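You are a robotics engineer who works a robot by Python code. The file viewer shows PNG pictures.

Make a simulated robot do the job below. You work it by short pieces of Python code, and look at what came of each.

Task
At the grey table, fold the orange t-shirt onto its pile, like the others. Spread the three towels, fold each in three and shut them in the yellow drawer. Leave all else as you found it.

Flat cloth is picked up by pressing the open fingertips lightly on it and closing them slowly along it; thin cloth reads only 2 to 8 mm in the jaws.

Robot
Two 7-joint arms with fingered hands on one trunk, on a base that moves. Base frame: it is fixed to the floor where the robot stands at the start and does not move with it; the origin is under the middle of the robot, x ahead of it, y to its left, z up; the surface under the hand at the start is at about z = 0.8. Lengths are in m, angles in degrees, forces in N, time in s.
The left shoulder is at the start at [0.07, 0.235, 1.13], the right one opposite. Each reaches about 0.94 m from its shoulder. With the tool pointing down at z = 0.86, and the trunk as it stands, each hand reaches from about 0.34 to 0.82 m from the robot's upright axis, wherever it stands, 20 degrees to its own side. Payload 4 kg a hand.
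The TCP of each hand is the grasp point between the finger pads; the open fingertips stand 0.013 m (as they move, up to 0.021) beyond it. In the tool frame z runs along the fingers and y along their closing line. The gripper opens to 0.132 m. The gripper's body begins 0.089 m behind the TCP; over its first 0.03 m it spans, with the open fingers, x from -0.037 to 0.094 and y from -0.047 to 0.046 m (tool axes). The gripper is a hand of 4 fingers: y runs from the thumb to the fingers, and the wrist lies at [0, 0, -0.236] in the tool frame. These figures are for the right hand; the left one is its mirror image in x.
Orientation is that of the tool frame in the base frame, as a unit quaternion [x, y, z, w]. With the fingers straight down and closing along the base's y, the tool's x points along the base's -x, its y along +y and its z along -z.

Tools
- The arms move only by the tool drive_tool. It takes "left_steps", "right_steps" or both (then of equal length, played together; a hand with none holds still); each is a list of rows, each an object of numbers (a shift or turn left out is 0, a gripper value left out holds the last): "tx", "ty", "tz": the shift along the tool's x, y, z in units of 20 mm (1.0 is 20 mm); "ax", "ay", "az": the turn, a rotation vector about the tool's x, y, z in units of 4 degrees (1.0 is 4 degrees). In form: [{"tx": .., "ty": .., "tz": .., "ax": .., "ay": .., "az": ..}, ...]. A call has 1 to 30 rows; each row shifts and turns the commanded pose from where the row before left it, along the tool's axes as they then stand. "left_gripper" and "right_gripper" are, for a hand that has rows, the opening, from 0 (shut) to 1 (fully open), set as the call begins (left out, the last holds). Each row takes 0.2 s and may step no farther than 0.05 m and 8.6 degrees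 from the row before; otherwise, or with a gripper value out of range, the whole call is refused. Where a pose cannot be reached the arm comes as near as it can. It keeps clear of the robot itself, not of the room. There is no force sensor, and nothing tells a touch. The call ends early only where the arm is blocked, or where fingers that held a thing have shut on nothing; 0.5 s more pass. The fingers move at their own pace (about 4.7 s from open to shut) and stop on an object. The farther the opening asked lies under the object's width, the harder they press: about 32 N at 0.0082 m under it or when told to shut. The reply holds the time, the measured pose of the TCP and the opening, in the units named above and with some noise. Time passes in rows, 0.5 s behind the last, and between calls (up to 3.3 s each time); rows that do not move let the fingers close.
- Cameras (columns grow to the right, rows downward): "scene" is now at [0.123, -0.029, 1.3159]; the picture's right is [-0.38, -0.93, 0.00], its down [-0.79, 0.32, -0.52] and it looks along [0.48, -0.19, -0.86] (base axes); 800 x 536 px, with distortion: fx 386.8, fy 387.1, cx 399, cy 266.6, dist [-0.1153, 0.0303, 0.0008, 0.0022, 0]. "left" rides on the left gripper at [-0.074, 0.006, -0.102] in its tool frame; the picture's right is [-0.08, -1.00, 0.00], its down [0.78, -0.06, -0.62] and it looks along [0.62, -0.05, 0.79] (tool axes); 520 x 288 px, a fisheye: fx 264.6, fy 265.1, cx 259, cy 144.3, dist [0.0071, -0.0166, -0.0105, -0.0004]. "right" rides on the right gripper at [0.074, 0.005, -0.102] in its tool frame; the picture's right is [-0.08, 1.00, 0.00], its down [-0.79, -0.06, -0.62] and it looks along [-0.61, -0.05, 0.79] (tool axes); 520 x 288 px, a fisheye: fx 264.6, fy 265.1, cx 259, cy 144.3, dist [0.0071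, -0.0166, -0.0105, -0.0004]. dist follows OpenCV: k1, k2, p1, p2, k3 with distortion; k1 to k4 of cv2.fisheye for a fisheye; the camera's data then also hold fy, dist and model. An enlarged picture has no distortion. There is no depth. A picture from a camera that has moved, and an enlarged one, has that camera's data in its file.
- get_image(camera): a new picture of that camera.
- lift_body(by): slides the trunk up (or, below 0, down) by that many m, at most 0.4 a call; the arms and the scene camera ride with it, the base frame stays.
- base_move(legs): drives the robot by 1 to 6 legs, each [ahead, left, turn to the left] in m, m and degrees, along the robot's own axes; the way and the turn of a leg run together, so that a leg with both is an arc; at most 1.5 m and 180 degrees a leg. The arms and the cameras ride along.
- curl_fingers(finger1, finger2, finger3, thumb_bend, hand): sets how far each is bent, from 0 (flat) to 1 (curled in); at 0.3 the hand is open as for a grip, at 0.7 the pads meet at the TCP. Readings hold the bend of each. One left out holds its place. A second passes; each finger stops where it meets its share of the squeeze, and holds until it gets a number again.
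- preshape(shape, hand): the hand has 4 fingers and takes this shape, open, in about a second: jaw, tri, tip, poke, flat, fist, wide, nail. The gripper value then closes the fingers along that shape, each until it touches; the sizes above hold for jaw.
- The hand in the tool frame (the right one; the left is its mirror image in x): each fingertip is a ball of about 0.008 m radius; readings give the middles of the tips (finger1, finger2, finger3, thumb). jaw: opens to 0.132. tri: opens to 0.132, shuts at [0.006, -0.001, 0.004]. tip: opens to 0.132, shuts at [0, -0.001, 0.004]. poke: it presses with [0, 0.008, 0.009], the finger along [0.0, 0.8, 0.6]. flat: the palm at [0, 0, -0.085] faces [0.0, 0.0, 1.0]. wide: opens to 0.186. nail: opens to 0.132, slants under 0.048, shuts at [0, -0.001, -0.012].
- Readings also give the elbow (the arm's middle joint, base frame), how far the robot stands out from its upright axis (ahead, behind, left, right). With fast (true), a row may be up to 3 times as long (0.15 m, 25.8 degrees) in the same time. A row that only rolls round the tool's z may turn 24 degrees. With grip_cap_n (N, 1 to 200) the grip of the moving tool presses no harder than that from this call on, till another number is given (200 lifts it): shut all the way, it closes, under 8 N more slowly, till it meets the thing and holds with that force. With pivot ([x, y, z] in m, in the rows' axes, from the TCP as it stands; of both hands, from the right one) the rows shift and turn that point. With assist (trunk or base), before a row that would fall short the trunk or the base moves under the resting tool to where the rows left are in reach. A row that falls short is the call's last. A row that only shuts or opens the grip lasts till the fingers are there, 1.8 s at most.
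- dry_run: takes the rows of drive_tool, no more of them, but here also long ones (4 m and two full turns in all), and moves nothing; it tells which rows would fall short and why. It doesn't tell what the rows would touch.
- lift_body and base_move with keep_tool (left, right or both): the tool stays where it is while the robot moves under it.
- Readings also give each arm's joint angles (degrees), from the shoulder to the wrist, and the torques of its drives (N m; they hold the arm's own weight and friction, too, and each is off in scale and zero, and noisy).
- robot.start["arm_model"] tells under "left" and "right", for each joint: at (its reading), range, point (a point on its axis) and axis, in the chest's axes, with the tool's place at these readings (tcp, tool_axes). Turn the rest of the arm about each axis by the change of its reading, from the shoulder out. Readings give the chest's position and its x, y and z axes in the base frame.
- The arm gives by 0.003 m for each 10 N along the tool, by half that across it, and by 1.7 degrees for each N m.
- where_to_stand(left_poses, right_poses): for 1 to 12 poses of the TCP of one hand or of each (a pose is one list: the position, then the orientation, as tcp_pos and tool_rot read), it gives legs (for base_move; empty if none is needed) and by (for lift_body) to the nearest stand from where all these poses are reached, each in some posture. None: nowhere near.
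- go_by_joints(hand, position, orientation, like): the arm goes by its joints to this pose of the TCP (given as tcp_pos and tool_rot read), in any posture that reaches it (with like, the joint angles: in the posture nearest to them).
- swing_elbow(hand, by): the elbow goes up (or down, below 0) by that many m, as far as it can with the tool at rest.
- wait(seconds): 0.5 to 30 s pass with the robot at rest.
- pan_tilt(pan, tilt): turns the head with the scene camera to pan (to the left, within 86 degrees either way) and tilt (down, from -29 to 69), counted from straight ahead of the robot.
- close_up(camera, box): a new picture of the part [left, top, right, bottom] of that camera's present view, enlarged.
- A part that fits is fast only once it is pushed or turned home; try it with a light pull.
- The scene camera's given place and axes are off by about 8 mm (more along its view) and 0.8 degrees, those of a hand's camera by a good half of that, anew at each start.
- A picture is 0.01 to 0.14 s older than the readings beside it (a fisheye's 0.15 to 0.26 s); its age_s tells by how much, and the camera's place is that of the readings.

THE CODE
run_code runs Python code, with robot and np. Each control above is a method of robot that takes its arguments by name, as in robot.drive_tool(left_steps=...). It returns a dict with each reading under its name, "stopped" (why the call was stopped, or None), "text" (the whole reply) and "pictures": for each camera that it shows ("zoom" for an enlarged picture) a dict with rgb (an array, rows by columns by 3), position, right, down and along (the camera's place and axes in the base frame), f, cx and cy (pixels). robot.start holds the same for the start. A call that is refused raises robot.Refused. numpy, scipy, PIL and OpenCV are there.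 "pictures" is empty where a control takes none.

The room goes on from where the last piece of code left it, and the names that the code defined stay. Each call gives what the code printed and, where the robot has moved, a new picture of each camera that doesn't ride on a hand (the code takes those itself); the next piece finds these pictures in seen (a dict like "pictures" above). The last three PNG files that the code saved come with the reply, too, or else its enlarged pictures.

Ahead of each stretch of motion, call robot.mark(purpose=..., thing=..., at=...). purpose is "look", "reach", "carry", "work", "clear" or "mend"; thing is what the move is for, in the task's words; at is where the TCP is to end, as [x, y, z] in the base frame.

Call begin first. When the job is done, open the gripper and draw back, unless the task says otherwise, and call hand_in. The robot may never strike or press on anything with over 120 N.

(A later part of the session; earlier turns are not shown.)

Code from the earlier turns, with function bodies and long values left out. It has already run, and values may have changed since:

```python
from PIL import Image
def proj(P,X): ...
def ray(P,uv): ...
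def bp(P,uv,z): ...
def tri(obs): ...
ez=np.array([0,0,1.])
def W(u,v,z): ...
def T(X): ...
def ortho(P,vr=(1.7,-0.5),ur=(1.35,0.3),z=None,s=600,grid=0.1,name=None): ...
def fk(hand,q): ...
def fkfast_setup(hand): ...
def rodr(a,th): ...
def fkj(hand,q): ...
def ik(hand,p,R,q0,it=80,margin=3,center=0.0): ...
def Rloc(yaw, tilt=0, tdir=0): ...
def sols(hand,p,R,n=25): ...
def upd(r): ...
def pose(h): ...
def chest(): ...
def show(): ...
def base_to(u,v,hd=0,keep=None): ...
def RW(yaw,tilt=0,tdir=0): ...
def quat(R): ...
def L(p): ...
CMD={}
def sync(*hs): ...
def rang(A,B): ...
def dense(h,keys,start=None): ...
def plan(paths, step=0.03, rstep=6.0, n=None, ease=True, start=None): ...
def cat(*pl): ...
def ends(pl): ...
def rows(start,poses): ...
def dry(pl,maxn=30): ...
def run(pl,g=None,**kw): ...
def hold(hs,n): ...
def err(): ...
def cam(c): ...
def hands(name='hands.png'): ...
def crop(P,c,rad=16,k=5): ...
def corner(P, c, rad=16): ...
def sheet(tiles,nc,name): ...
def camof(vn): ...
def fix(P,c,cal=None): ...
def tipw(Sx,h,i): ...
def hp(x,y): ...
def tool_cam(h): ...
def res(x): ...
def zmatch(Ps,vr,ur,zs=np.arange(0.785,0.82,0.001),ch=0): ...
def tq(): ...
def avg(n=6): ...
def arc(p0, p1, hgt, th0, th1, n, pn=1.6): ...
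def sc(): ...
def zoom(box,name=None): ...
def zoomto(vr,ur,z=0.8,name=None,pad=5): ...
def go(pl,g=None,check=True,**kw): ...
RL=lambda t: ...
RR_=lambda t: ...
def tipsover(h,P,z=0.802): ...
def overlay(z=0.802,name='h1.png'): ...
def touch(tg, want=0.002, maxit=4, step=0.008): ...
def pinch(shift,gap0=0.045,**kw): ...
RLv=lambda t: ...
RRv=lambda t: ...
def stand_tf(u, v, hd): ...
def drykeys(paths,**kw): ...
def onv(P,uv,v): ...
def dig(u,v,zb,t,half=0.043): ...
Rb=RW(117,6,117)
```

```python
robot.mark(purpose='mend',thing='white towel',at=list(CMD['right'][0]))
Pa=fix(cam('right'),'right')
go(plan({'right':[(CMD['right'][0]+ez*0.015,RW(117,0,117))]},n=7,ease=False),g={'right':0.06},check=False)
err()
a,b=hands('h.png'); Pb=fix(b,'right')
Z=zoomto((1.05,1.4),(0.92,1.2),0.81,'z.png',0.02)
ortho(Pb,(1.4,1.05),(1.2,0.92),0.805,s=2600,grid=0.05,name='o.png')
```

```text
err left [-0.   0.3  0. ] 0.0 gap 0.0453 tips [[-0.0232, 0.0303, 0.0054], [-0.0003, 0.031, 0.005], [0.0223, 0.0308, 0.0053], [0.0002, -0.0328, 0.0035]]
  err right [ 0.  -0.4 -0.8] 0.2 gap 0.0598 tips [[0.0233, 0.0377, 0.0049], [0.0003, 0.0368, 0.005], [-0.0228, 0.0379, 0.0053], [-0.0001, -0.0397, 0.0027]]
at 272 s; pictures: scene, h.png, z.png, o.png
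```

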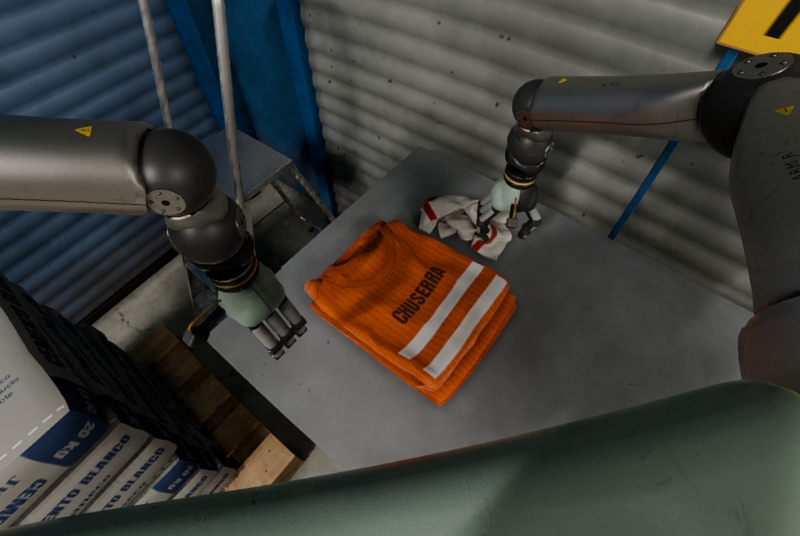

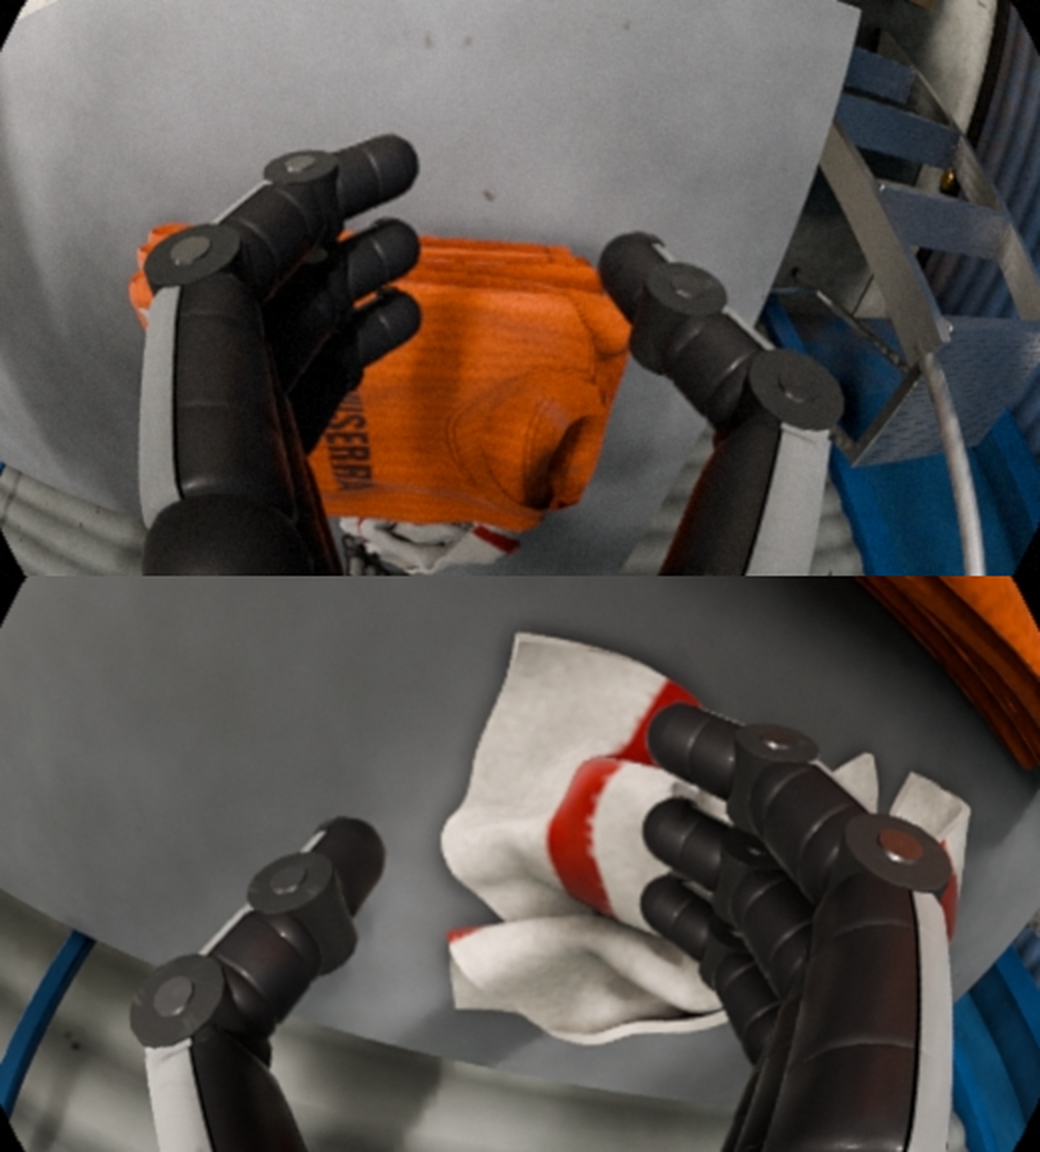

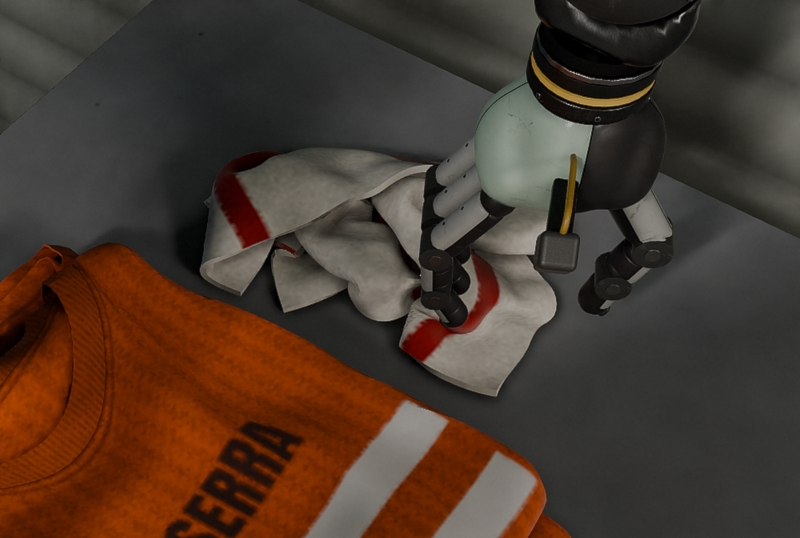

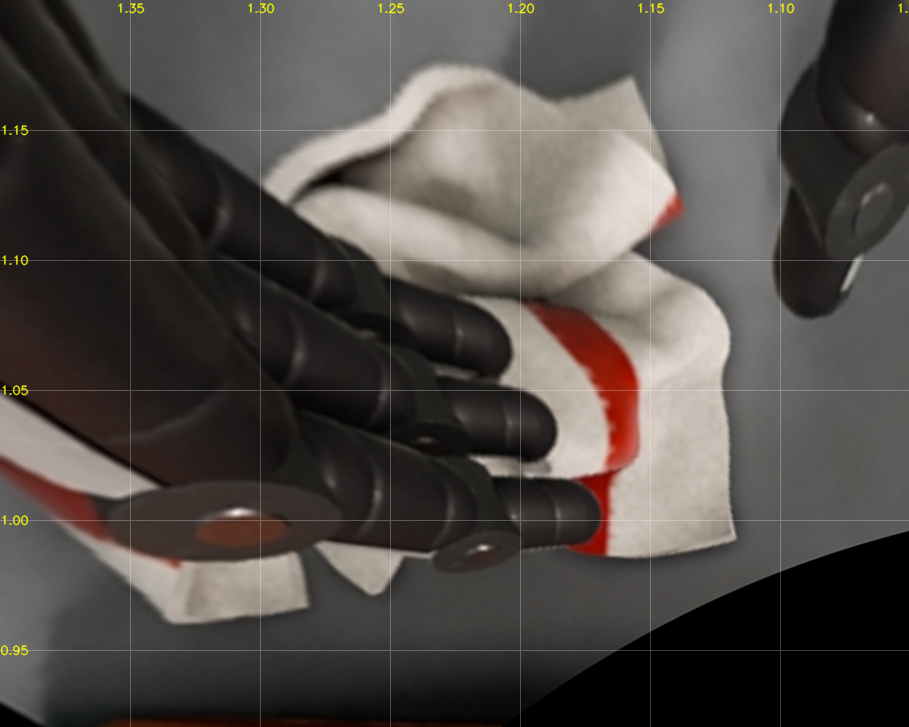

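```python
print([ (j['range']) for j in robot.start['arm_model']['right']['joints']] if 'joints' in robot.start['arm_model']['right'] else robot.start['arm_model']['right'])
Z=zoomto((1.09,1.22),(0.97,1.14),0.81,'z.png',0.02)
r=robot.close_up(camera='right',box=[190,10,390,240]); Zh=r['pictures']['zoom']; Image.fromarray(Zh['rgb']).save('zh.png'); print(Zh['rgb'].shape, Z['rgb'].shape)
```

```text
{'at': [-52.43, 136.28, 28.47, 95.97, -53.88, 22.81, 44.78], 'range': [[-66.0, 170.0], [-23.0, 147.0], [-147.0, 147.0], [2.0, 144.0], [-84.0, 84.0], [-115.0, 115.0], [-172.0, 172.0]], 'point': [[0.0658, -0.1611, 0.0007], [0.0658, -0.2344, 0.0007], [0.1253, -0.3064, 0.047], [0.2893, -0.4635, 0.1393], [0.5157, -0.3679, 0.0011], [0.5378, -0.3891, -0.0711], [0.5382, -0.3889, -0.1261]], 'axis': [[0.0, -1.0, 0.001], [-0.6126, 0.0008, 0.7904], [0.5713, -0.6906, 0.4435], [0.1881, 0.6361, 0.7483], [0.6513, -0.6511, 0.3897], [0.7047, 0.7095, 0.0075], [0.0069, 0.0038, -1.0]], 'slides': [False, False, False, False, False, False, False], 'tcp': [0.5394, -0.3882, -0.3075], 'tool_axes': [[-1.0, -0.0071, -0.0069], [-0.0071, 1.0, 0.0038], [0.0069, 0.0038, -1.0]]}
(520, 520, 3) (538, 800, 3)
at 272 s; pictures: z.png, zh.png
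```

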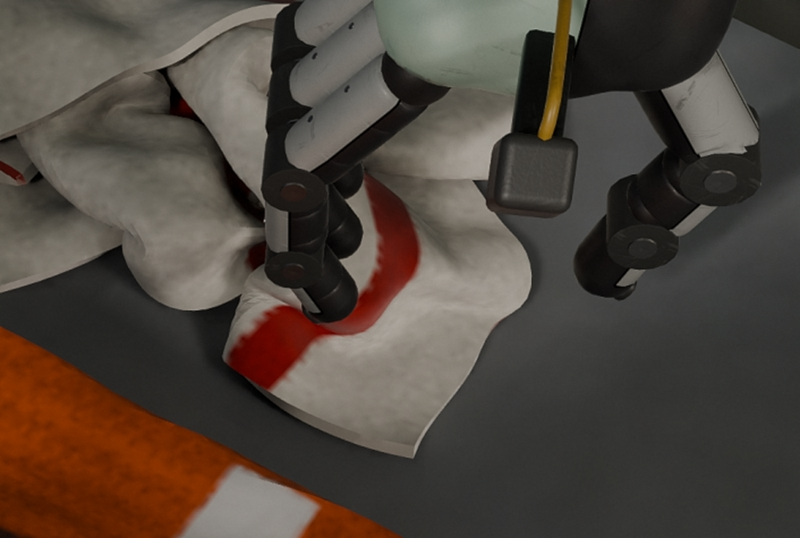

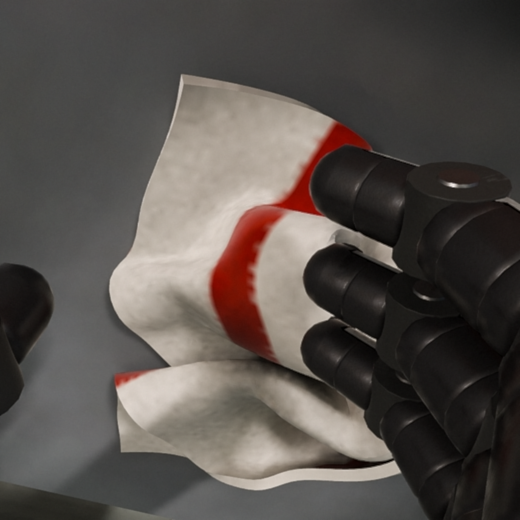

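```python
Zh=fix(Zh,'right')
for nm,a,b in [('B',(414,456),(181,75)),('stripe/edge',(268,390),(337,121)),('stripe bend',(418,262),(212,283)),('hump',(531,282),(110,292)),('stripe front',(365,328),(252,208)),('valley',(478,182),(172,366)),('edge foot',(487,340),(133,245))]:
    X,e=tri([(Z,[a]),(Zh,[b])]); print(nm,T(X),np.round(e,4))
print(T(np.array(Z['position'])),T(np.array(Zh['position'])))
```

```text
B [0.9931 1.1168 0.8055] [0.0007 0.0007]
stripe/edge [0.9853 1.164  0.8102] [0.0016 0.0016]
stripe bend [1.0447 1.1493 0.8247] [0.0017 0.0017]
hump [1.0897 1.124  0.7873] [0.0001 0.0001]
stripe front [1.0177 1.151  0.8179] [0.0017 0.0017]
valley [1.0478 1.1387 0.8662] [0.0014 0.0014]
edge foot [1.0722 1.127  0.7727] [0.0002 0.0002]
[0.4665 0.9768 1.5114] [0.9594 1.1053 0.967 ]
at 272 s; pictures: none, as the robot has not moved
```

```python
R=RW(266,2,86)
tgt=W(1.003,1.1245,0.845)
robot.mark(purpose='mend',thing='white towel',at=list(W(1.003,1.1245,0.815)))
pl=plan({'right':[(W(1.015,1.127,0.872),RW(190)),(W(1.003,1.1245,0.865),RW(250,1,86)),(tgt,R)]},rstep=8.2,ease=False)
go(pl,g={'right':0.04})
show(); err()
a,b=overlay(0.803,'h.png')
Z=zoomto((1.07,1.22),(0.96,1.12),0.81,'z.png',0.02)
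```

```text
t 276.4 base uv [0.3753 0.8918] hd 48.3 chest z 1.32 out [0.65, 0.29, 0.47, 0.51]
  left [0.5413 1.2896 0.9798] y [-0.01 -1.   -0.01] z [-0.01  0.01 -1.  ] gap 0.0453 q [108.6, 31.9, -117.6, 126.3, -67.3, 2.4, 42.5] elb [0.32 1.43 1.4 ]
  right [1.0032 1.1236 0.8447] y [-0.07 -1.   -0.03] z [ 0.    0.03 -1.  ] gap 0.0406 q [90.8, 38.2, -123.9, 77.1, -55.4, 7.3, -86.5] elb [0.93 0.88 1.31]
  err left [ 0.3 -0.1  0.1] 0.0 gap 0.0453 tips [[-0.0232, 0.0303, 0.0054], [-0.0003, 0.031, 0.005], [0.0223, 0.0308, 0.0053], [0.0002, -0.0328, 0.0035]]
  err right [ 0.2 -0.9 -0.3] 0.2 gap 0.0406 tips [[0.023, 0.0277, 0.0052], [0.0004, 0.0265, 0.0041], [-0.0227, 0.0279, 0.0052], [-0.0002, -0.029, 0.0033]]
at 276 s; pictures: scene, h.png, z.png
```

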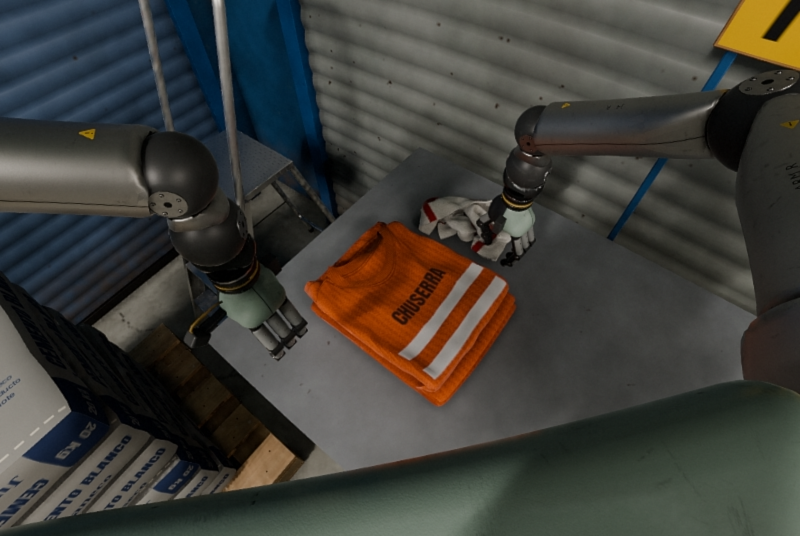

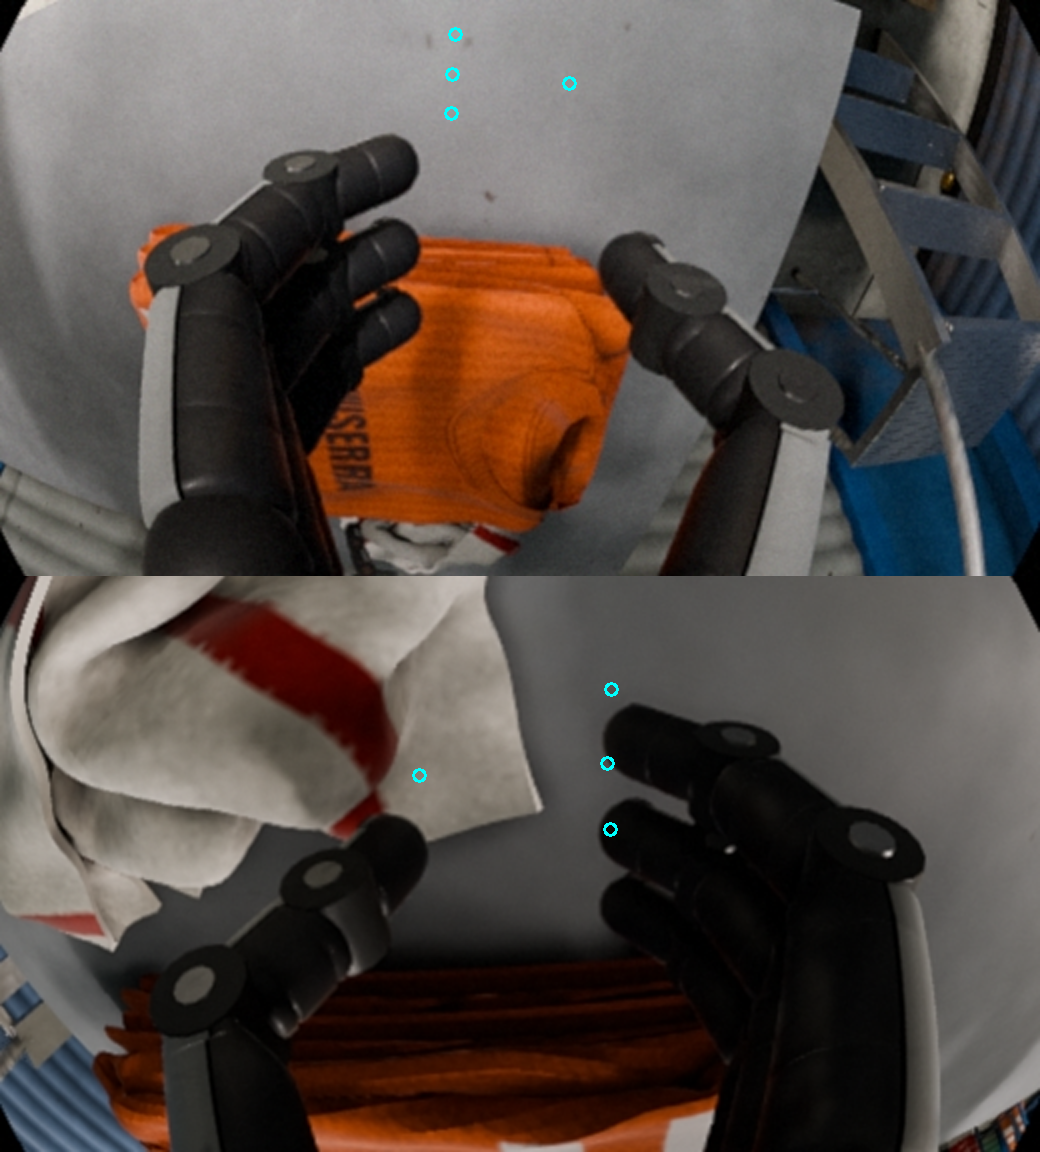

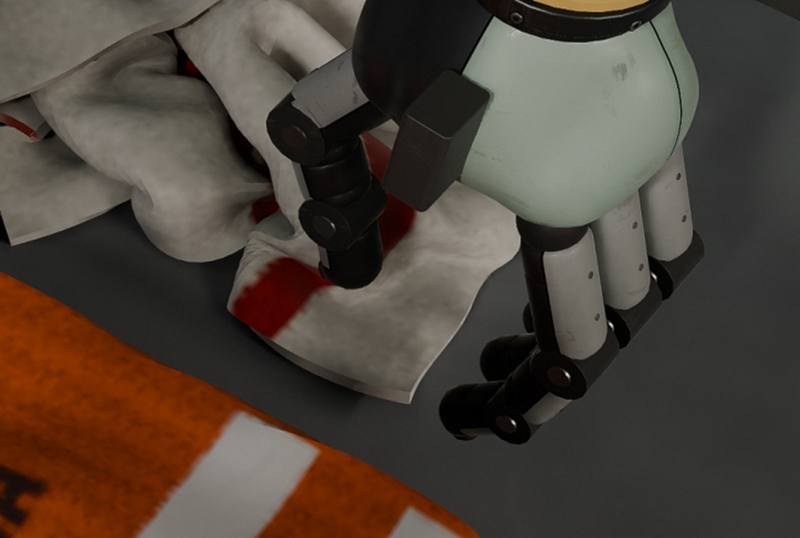

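```python
touch({'right':(1.005,1.1235,0.8155)},want=0.0022)
err()
a,b=hands('h.png')
Z=zoomto((1.07,1.22),(0.96,1.12),0.81,'z.png',0.02)
```

```text
give {'right': (np.float64(1.7), np.float64(0.8172))}
  err left [-0.6 -0.3  0.2] 0.1 gap 0.0453 tips [[-0.0232, 0.0303, 0.0054], [-0.0003, 0.031, 0.005], [0.0223, 0.0308, 0.0053], [0.0002, -0.0328, 0.0035]]
  err right [-0.2 -1.1  1.7] 0.1 gap 0.0409 tips [[0.023, 0.0277, 0.0052], [0.0004, 0.0265, 0.0041], [-0.0227, 0.0279, 0.0052], [-0.0002, -0.029, 0.0033]]
at 278 s; pictures: scene, h.png, z.png
```

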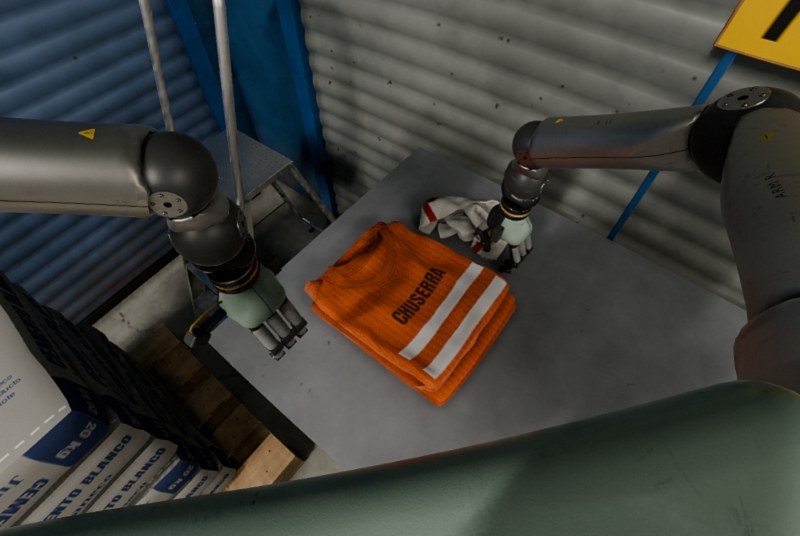

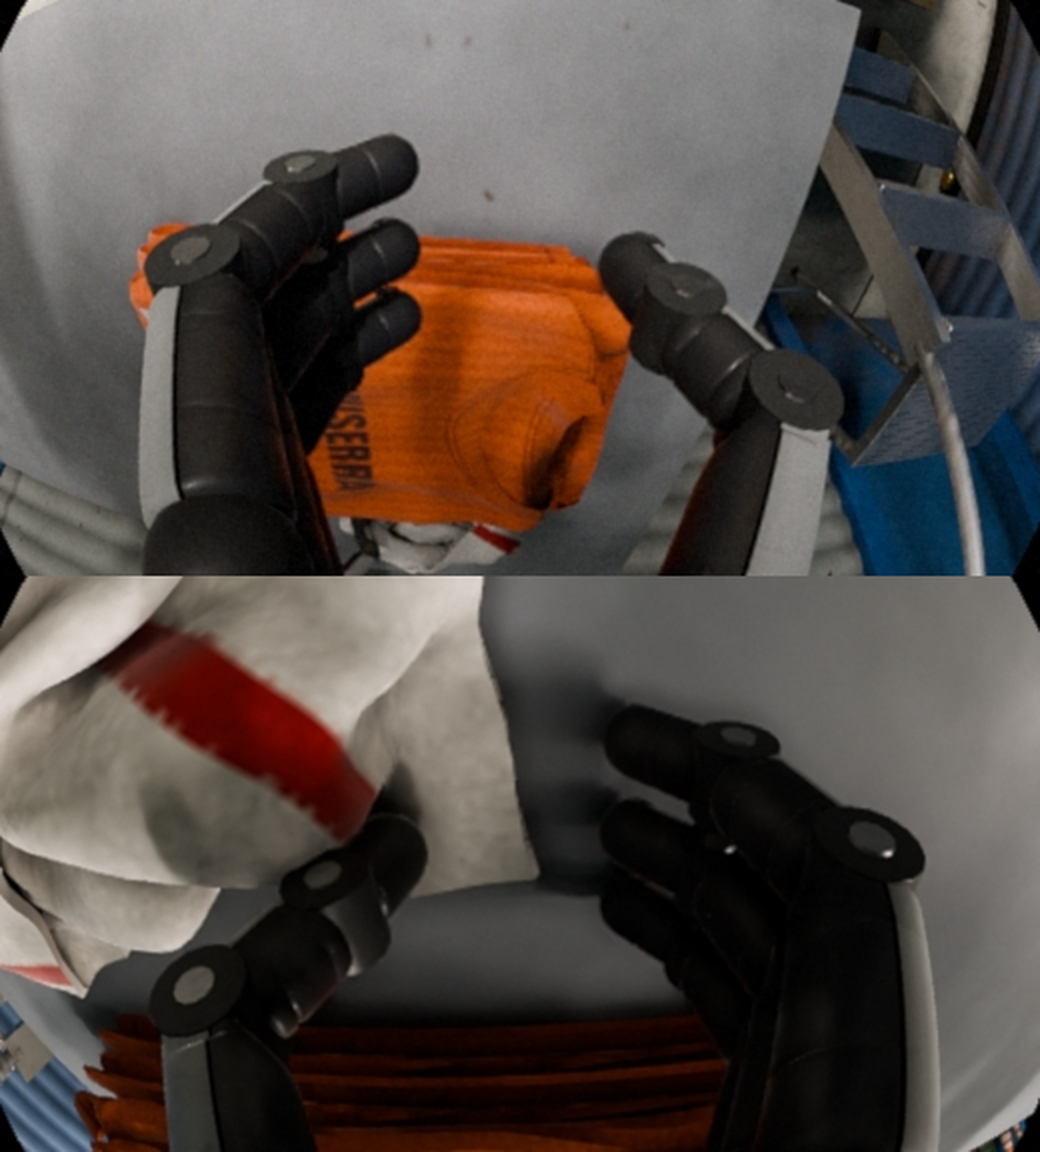

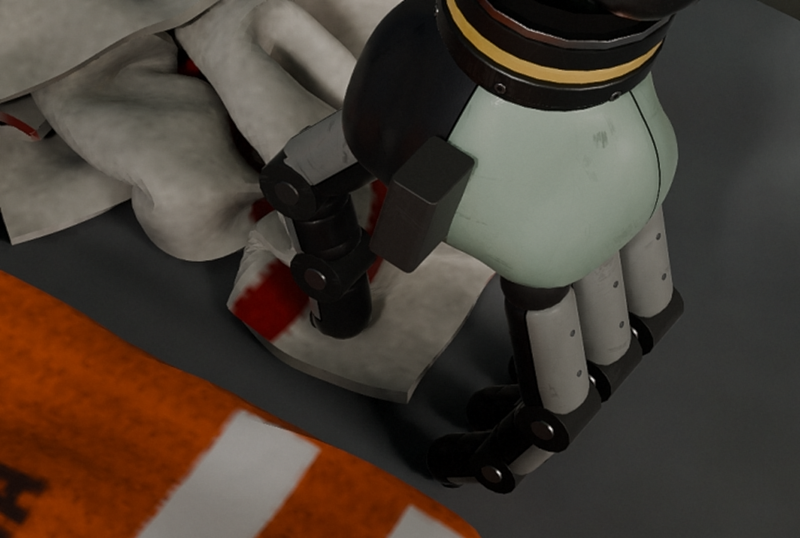

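```python
pl=plan({'right':[CMD['right'][0]+W(0.0007,0.011,-0.0006)]},n=5,ease=False)
go(pl,g={'right':0.016},check=False)
err()
a,b=hands('h.png')
Z=zoomto((1.07,1.22),(0.96,1.12),0.81,'z.png',0.02)
```

```text
err left [-0.4 -0.4  0.1] 0.0 gap 0.0453 tips [[-0.0232, 0.0303, 0.0054], [-0.0003, 0.031, 0.005], [0.0223, 0.0308, 0.0053], [0.0002, -0.0328, 0.0035]]
  err right [ 0.3 -1.7  0.9] 0.3 gap 0.0118 tips [[0.0225, 0.007, 0.003], [-0.0003, 0.0135, 0.0054], [-0.0231, 0.006, 0.0019], [0.0004, -0.0058, -0.0012]]
at 279 s; pictures: scene, h.png, z.png
```

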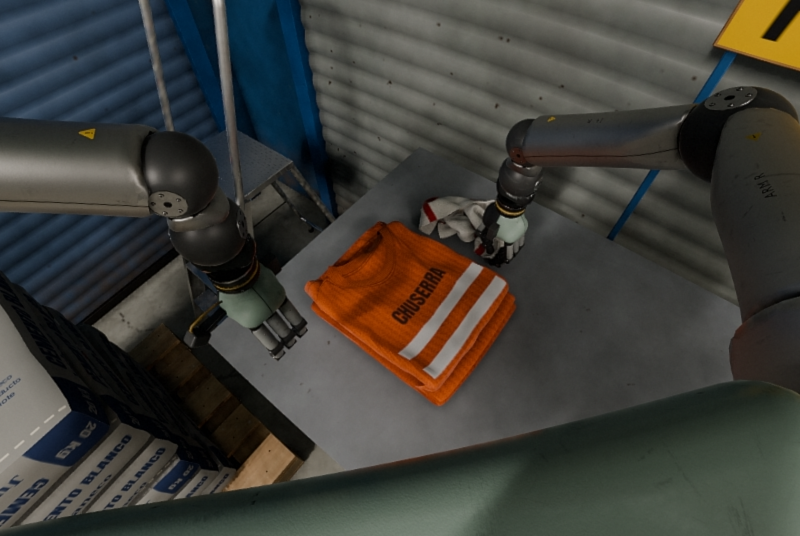

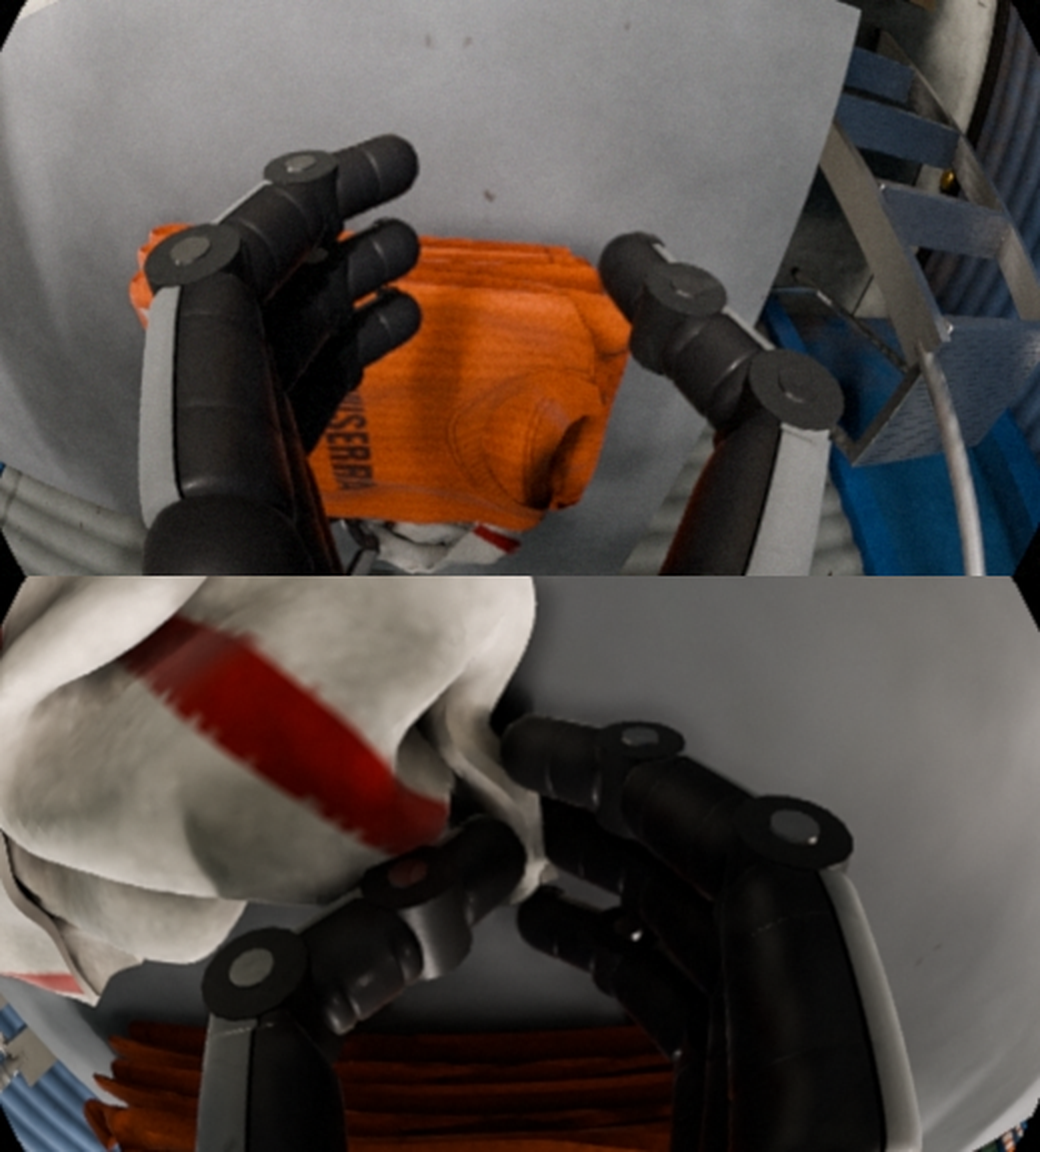

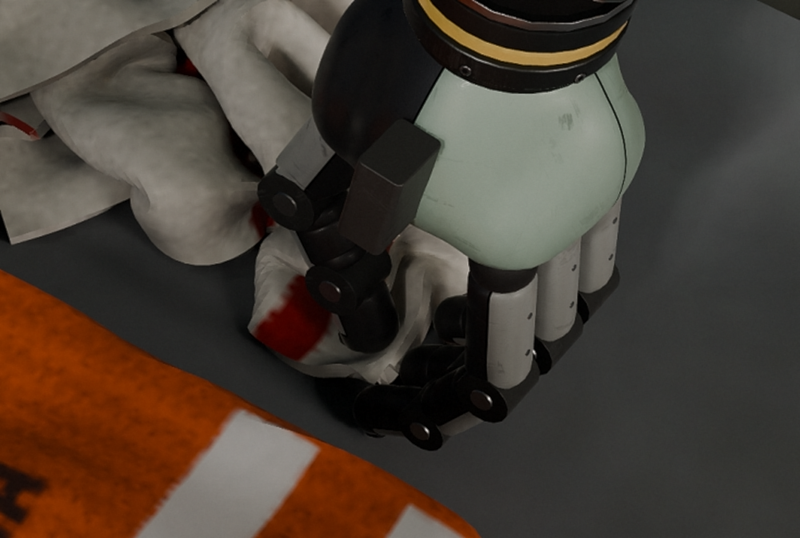

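```python
p0=CMD['right'][0]; R=CMD['right'][1]
go({'right':[(p0,R)]*2},g={'right':0},check=False)
err()
robot.mark(purpose='carry',thing='white towel',at=list(W(1.0,1.07,1.10)))
pl=plan({'right':[(p0+ez*0.03,R),(W(1.015,1.12,0.95),RW(262)),(W(1.0,1.07,1.10),RW(250,10,20))]},step=0.03)
go(pl)
err()
a,b=hands('h.png')
```

```text
err left [-0.7 -0.1 -0.1] 0.0 gap 0.0453 tips [[-0.0232, 0.0303, 0.0054], [-0.0003, 0.031, 0.005], [0.0223, 0.0308, 0.0053], [0.0002, -0.0328, 0.0035]]
  err right [ 0.2 -0.4  1.6] 0.2 gap 0.0037 tips [[0.0227, -0.0012, 0.0007], [0.0004, 0.0129, 0.0048], [-0.0232, -0.0033, -0.0025], [-0.0006, -0.006, 0.0002]]
  err left [ 0.3 -0.2  0.3] 0.0 gap 0.0453 tips [[-0.0232, 0.0303, 0.0054], [-0.0003, 0.031, 0.005], [0.0223, 0.0308, 0.0053], [0.0002, -0.0328, 0.0035]]
  err right [-0.8 -0.5 -0.3] 0.3 gap 0.0 tips [[0.023, -0.0094, -0.0023], [-0.0005, 0.0171, 0.0081], [-0.0233, -0.0078, -0.002], [-0.0003, 0.0011, -0.0017]]
at 284 s; pictures: scene, h.png
```

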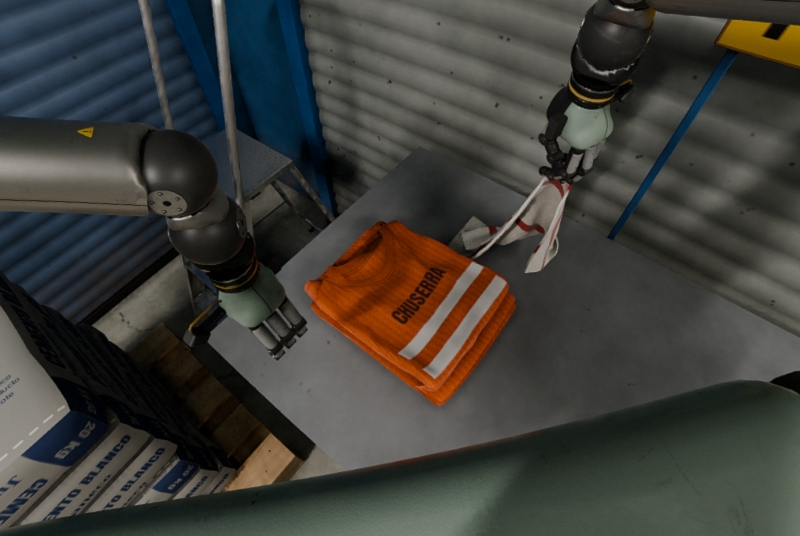

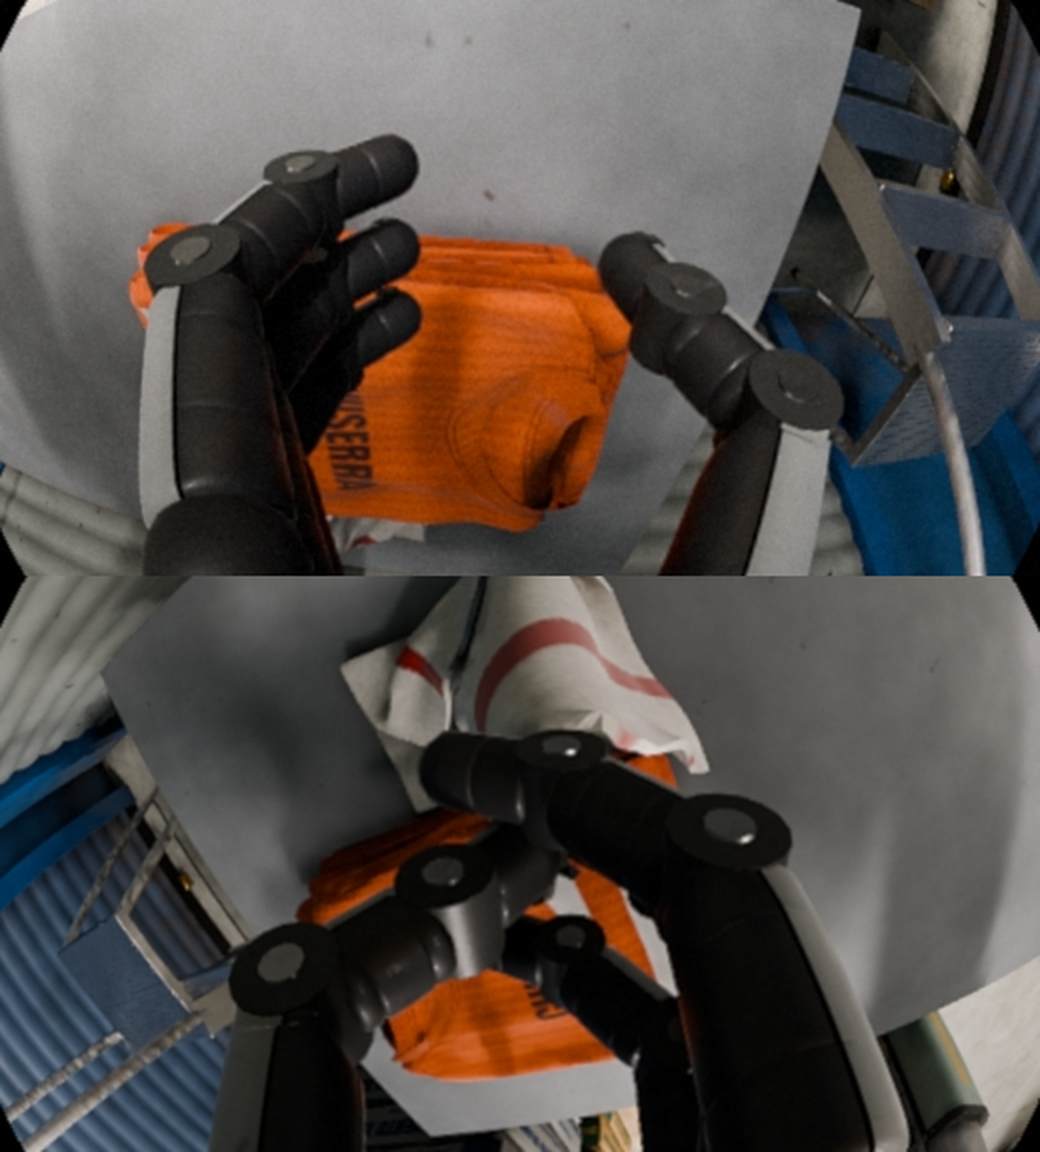

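```python
Z=zoom([430,130,650,290],'z.png')
print(drykeys({'right':[(W(1.0,1.0,1.10),RW(250,10,20))]}))
```

```text
every row is in reach
at 287 s; pictures: scene, z.png
```

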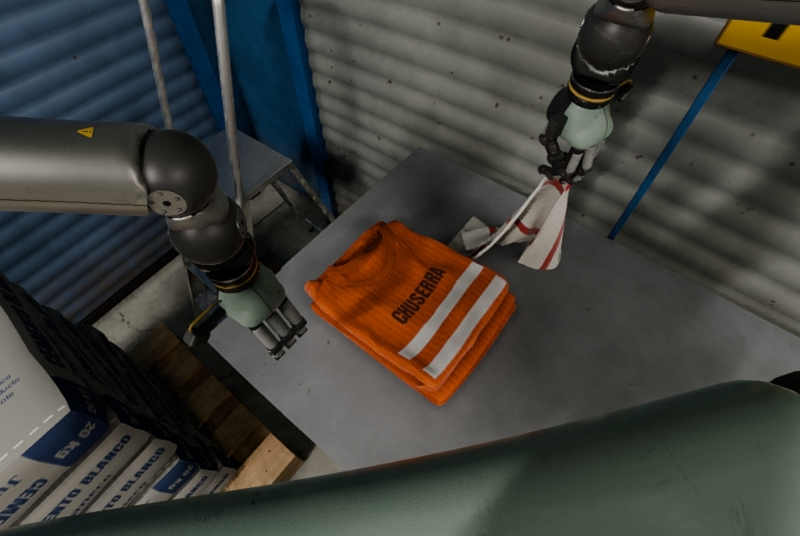

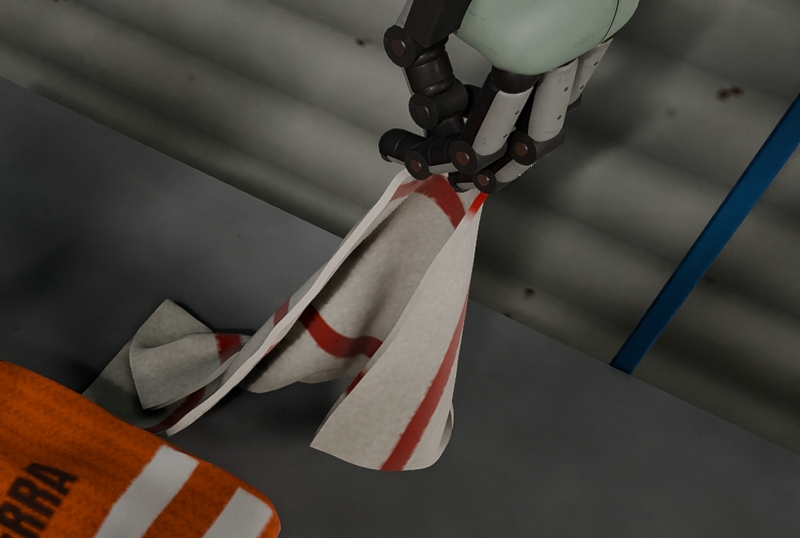

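```python
robot.mark(purpose='carry',thing='white towel',at=list(W(0.73,0.27,1.10)))
r=base_to(0.17,0.61,0); print(r['stopped']); sync('left','right'); show()
r=upd(robot.pan_tilt(pan=-12,tilt=48))
a,b=hands('h.png')
```

```text
None
t 289.9 base uv [0.1737 0.6108] hd 0.2 chest z 1.3178 out [0.59, 0.29, 0.47, 0.58]
  left [0.579  0.7509 0.9796] y [-0.75 -0.66 -0.  ] z [-0.    0.01 -1.  ] gap 0.0453 q [108.7, 32.1, -117.4, 126.2, -67.3, 2.9, 42.2] elb [0.54 1.01 1.4 ]
  right [0.7216 0.263  1.0994] y [-0.92 -0.38 -0.11] z [ 0.15 -0.09 -0.98] gap 0.0 q [127.1, 51.3, -125.2, 105.9, -77.2, 9.8, -61.7] elb [0.44 0.12 1.45]
at 291 s; pictures: scene, h.png
```

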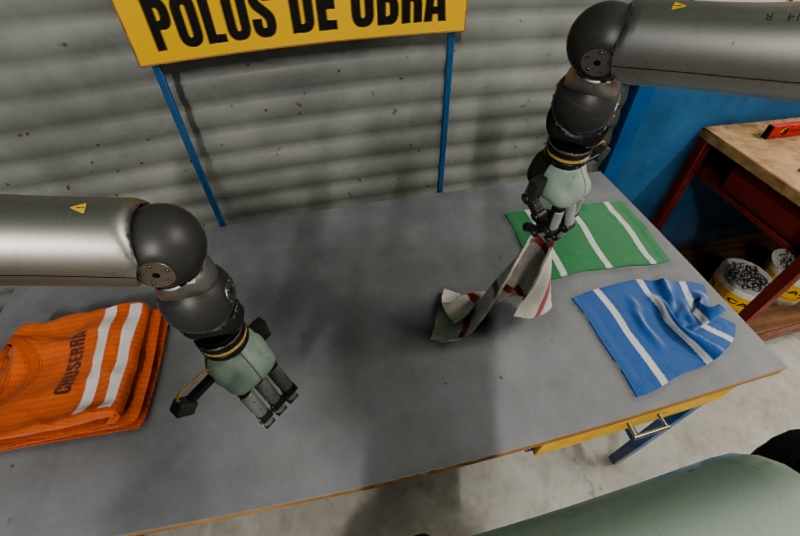

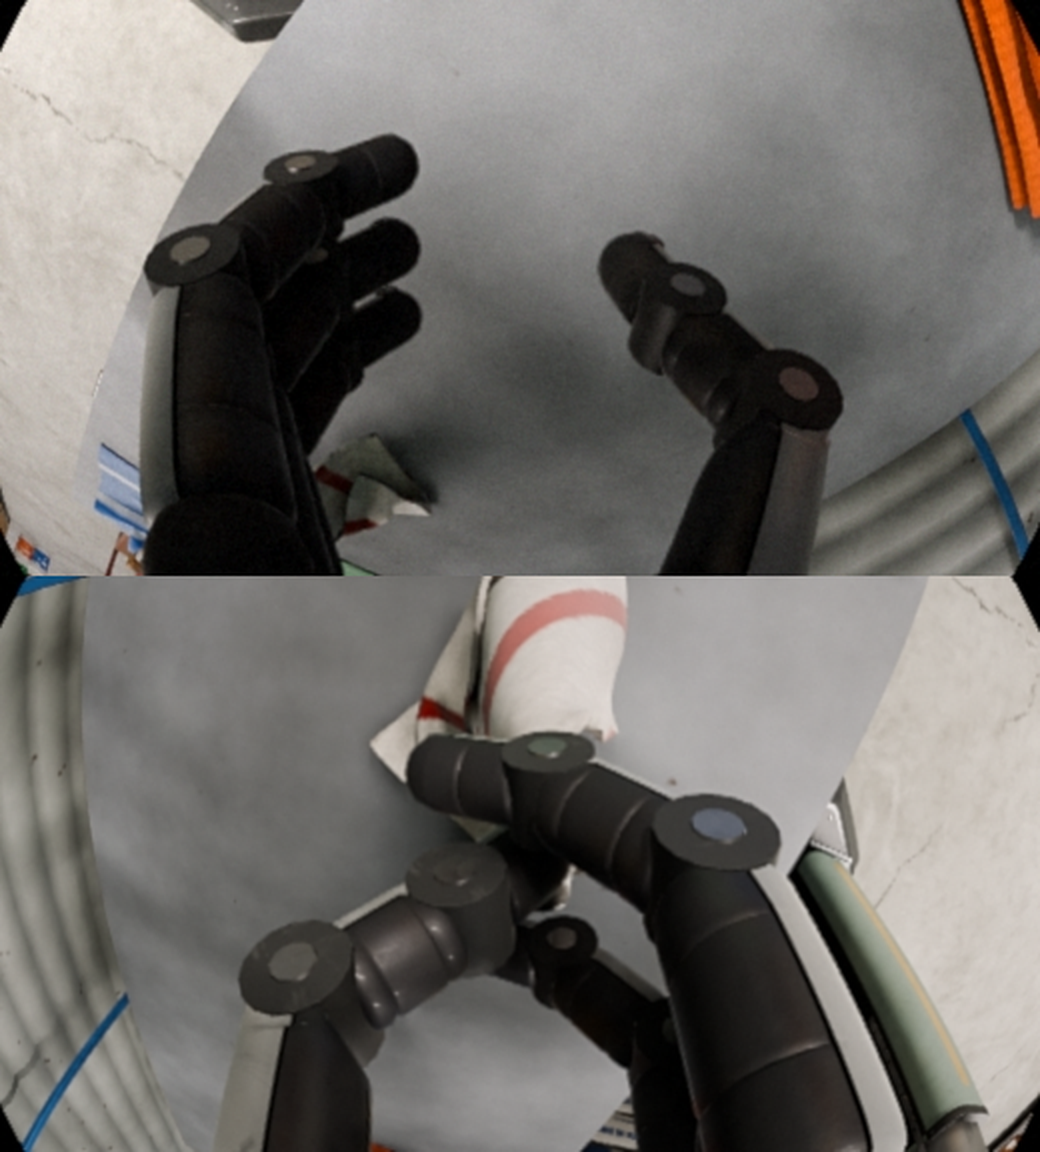

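```python
Z=zoom([415,205,595,355],'z.png')
Z2=zoom([550,260,760,410],'z2.png')
err()
```

```text
err left [-0.1  0.5 -0.1] 0.0 gap 0.0453 tips [[-0.0232, 0.0303, 0.0054], [-0.0003, 0.031, 0.005], [0.0223, 0.0308, 0.0053], [0.0002, -0.0328, 0.0035]]
  err right [0.1 0.6 0.1] 0.2 gap 0.0 tips [[0.0231, -0.0112, -0.0026], [0.0, 0.019, 0.0099], [-0.0235, -0.01, -0.0031], [-0.0001, 0.0028, -0.0023]]
at 294 s; pictures: z.png, z2.png
```

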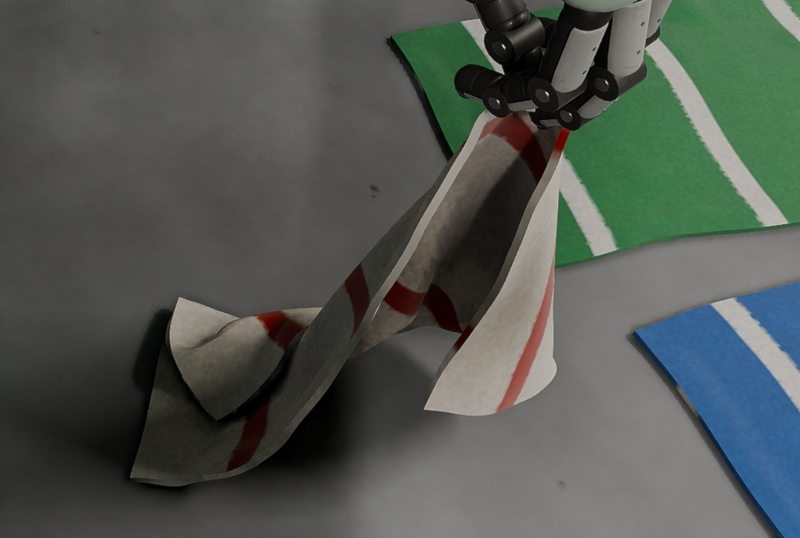

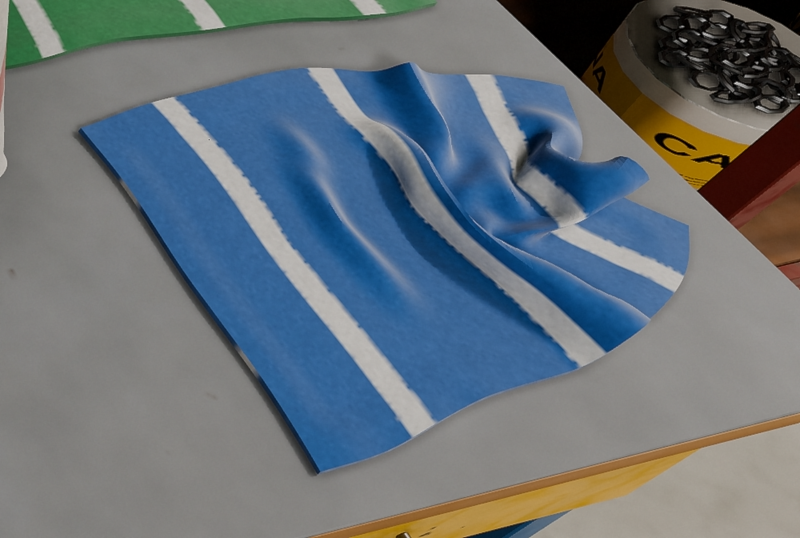

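```python
for nm,p in [('C',(131,479)),('long',(185,485)),('long2',(232,474)),('short',(150,400)),('fold',(179,298)),('D',(217,419))]:
    print(nm,T(bp(Z,[p],0.804)[0]))
Z3=zoomto((0.36,0.55),(0.70,0.93),0.805,'z.png',3)
ortho(Z3,(0.56,0.34),(0.94,0.70),0.804,s=2800,grid=0.05,name='o.png')
```

```text
C [0.7208 0.4401 0.804 ]
long [0.7093 0.409  0.804 ]
long2 [0.7104 0.3784 0.804 ]
short [0.7747 0.4123 0.804 ]
fold [0.8517 0.3693 0.804 ]
D [0.7511 0.3748 0.804 ]
at 294 s; pictures: z.png, o.png
```

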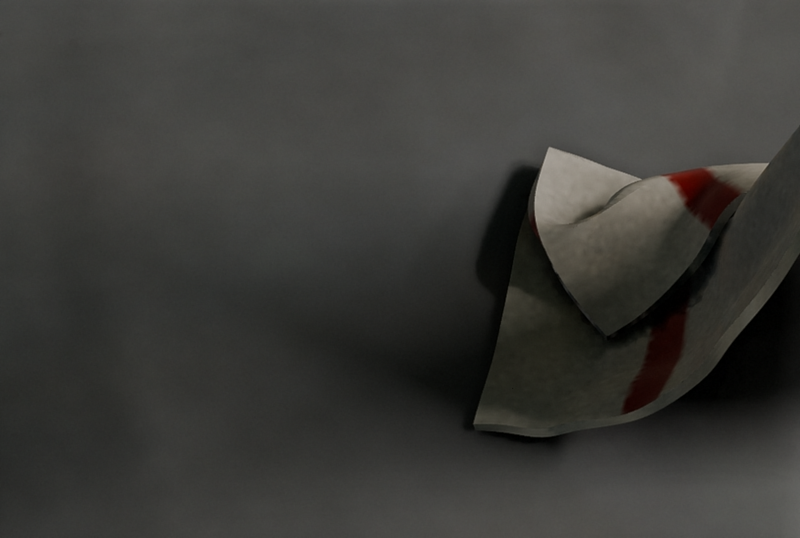

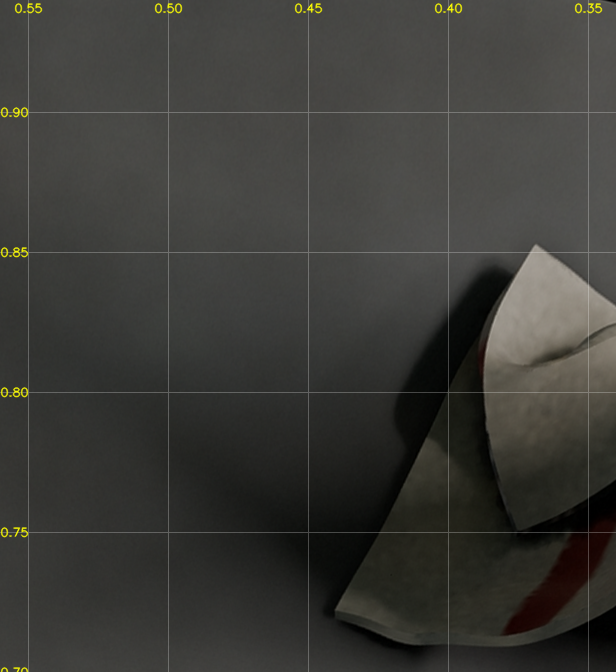

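```python
robot.mark(purpose='reach',thing='white towel',at=list(W(0.72,0.417,0.815)))
r=base_to(0.175,0.43,0,keep='right'); print(r['stopped']); sync('left','right'); show()
Z3=zoomto((0.36,0.55),(0.68,0.90),0.805,'z.png',3)
ortho(Z3,(0.56,0.34),(0.92,0.68),0.804,s=2800,grid=0.05,name='o.png')
```

```text
None
t 297.7 base uv [0.1742 0.4287] hd 0.1 chest z 1.3173 out [0.59, 0.29, 0.47, 0.45]
  left [0.5807 0.5684 0.9795] y [-0.75 -0.66 -0.  ] z [-0.    0.01 -1.  ] gap 0.0453 q [108.8, 32.1, -117.4, 126.3, -67.3, 2.9, 42.3] elb [0.54 0.82 1.4 ]
  right [0.7214 0.2625 1.0996] y [-0.92 -0.37 -0.11] z [ 0.15 -0.09 -0.98] gap 0.0 q [120.5, 28.7, -114.9, 106.1, -76.2, 12.9, -37.6] elb [0.52 0.05 1.47]
at 298 s; pictures: scene, z.png, o.png
```

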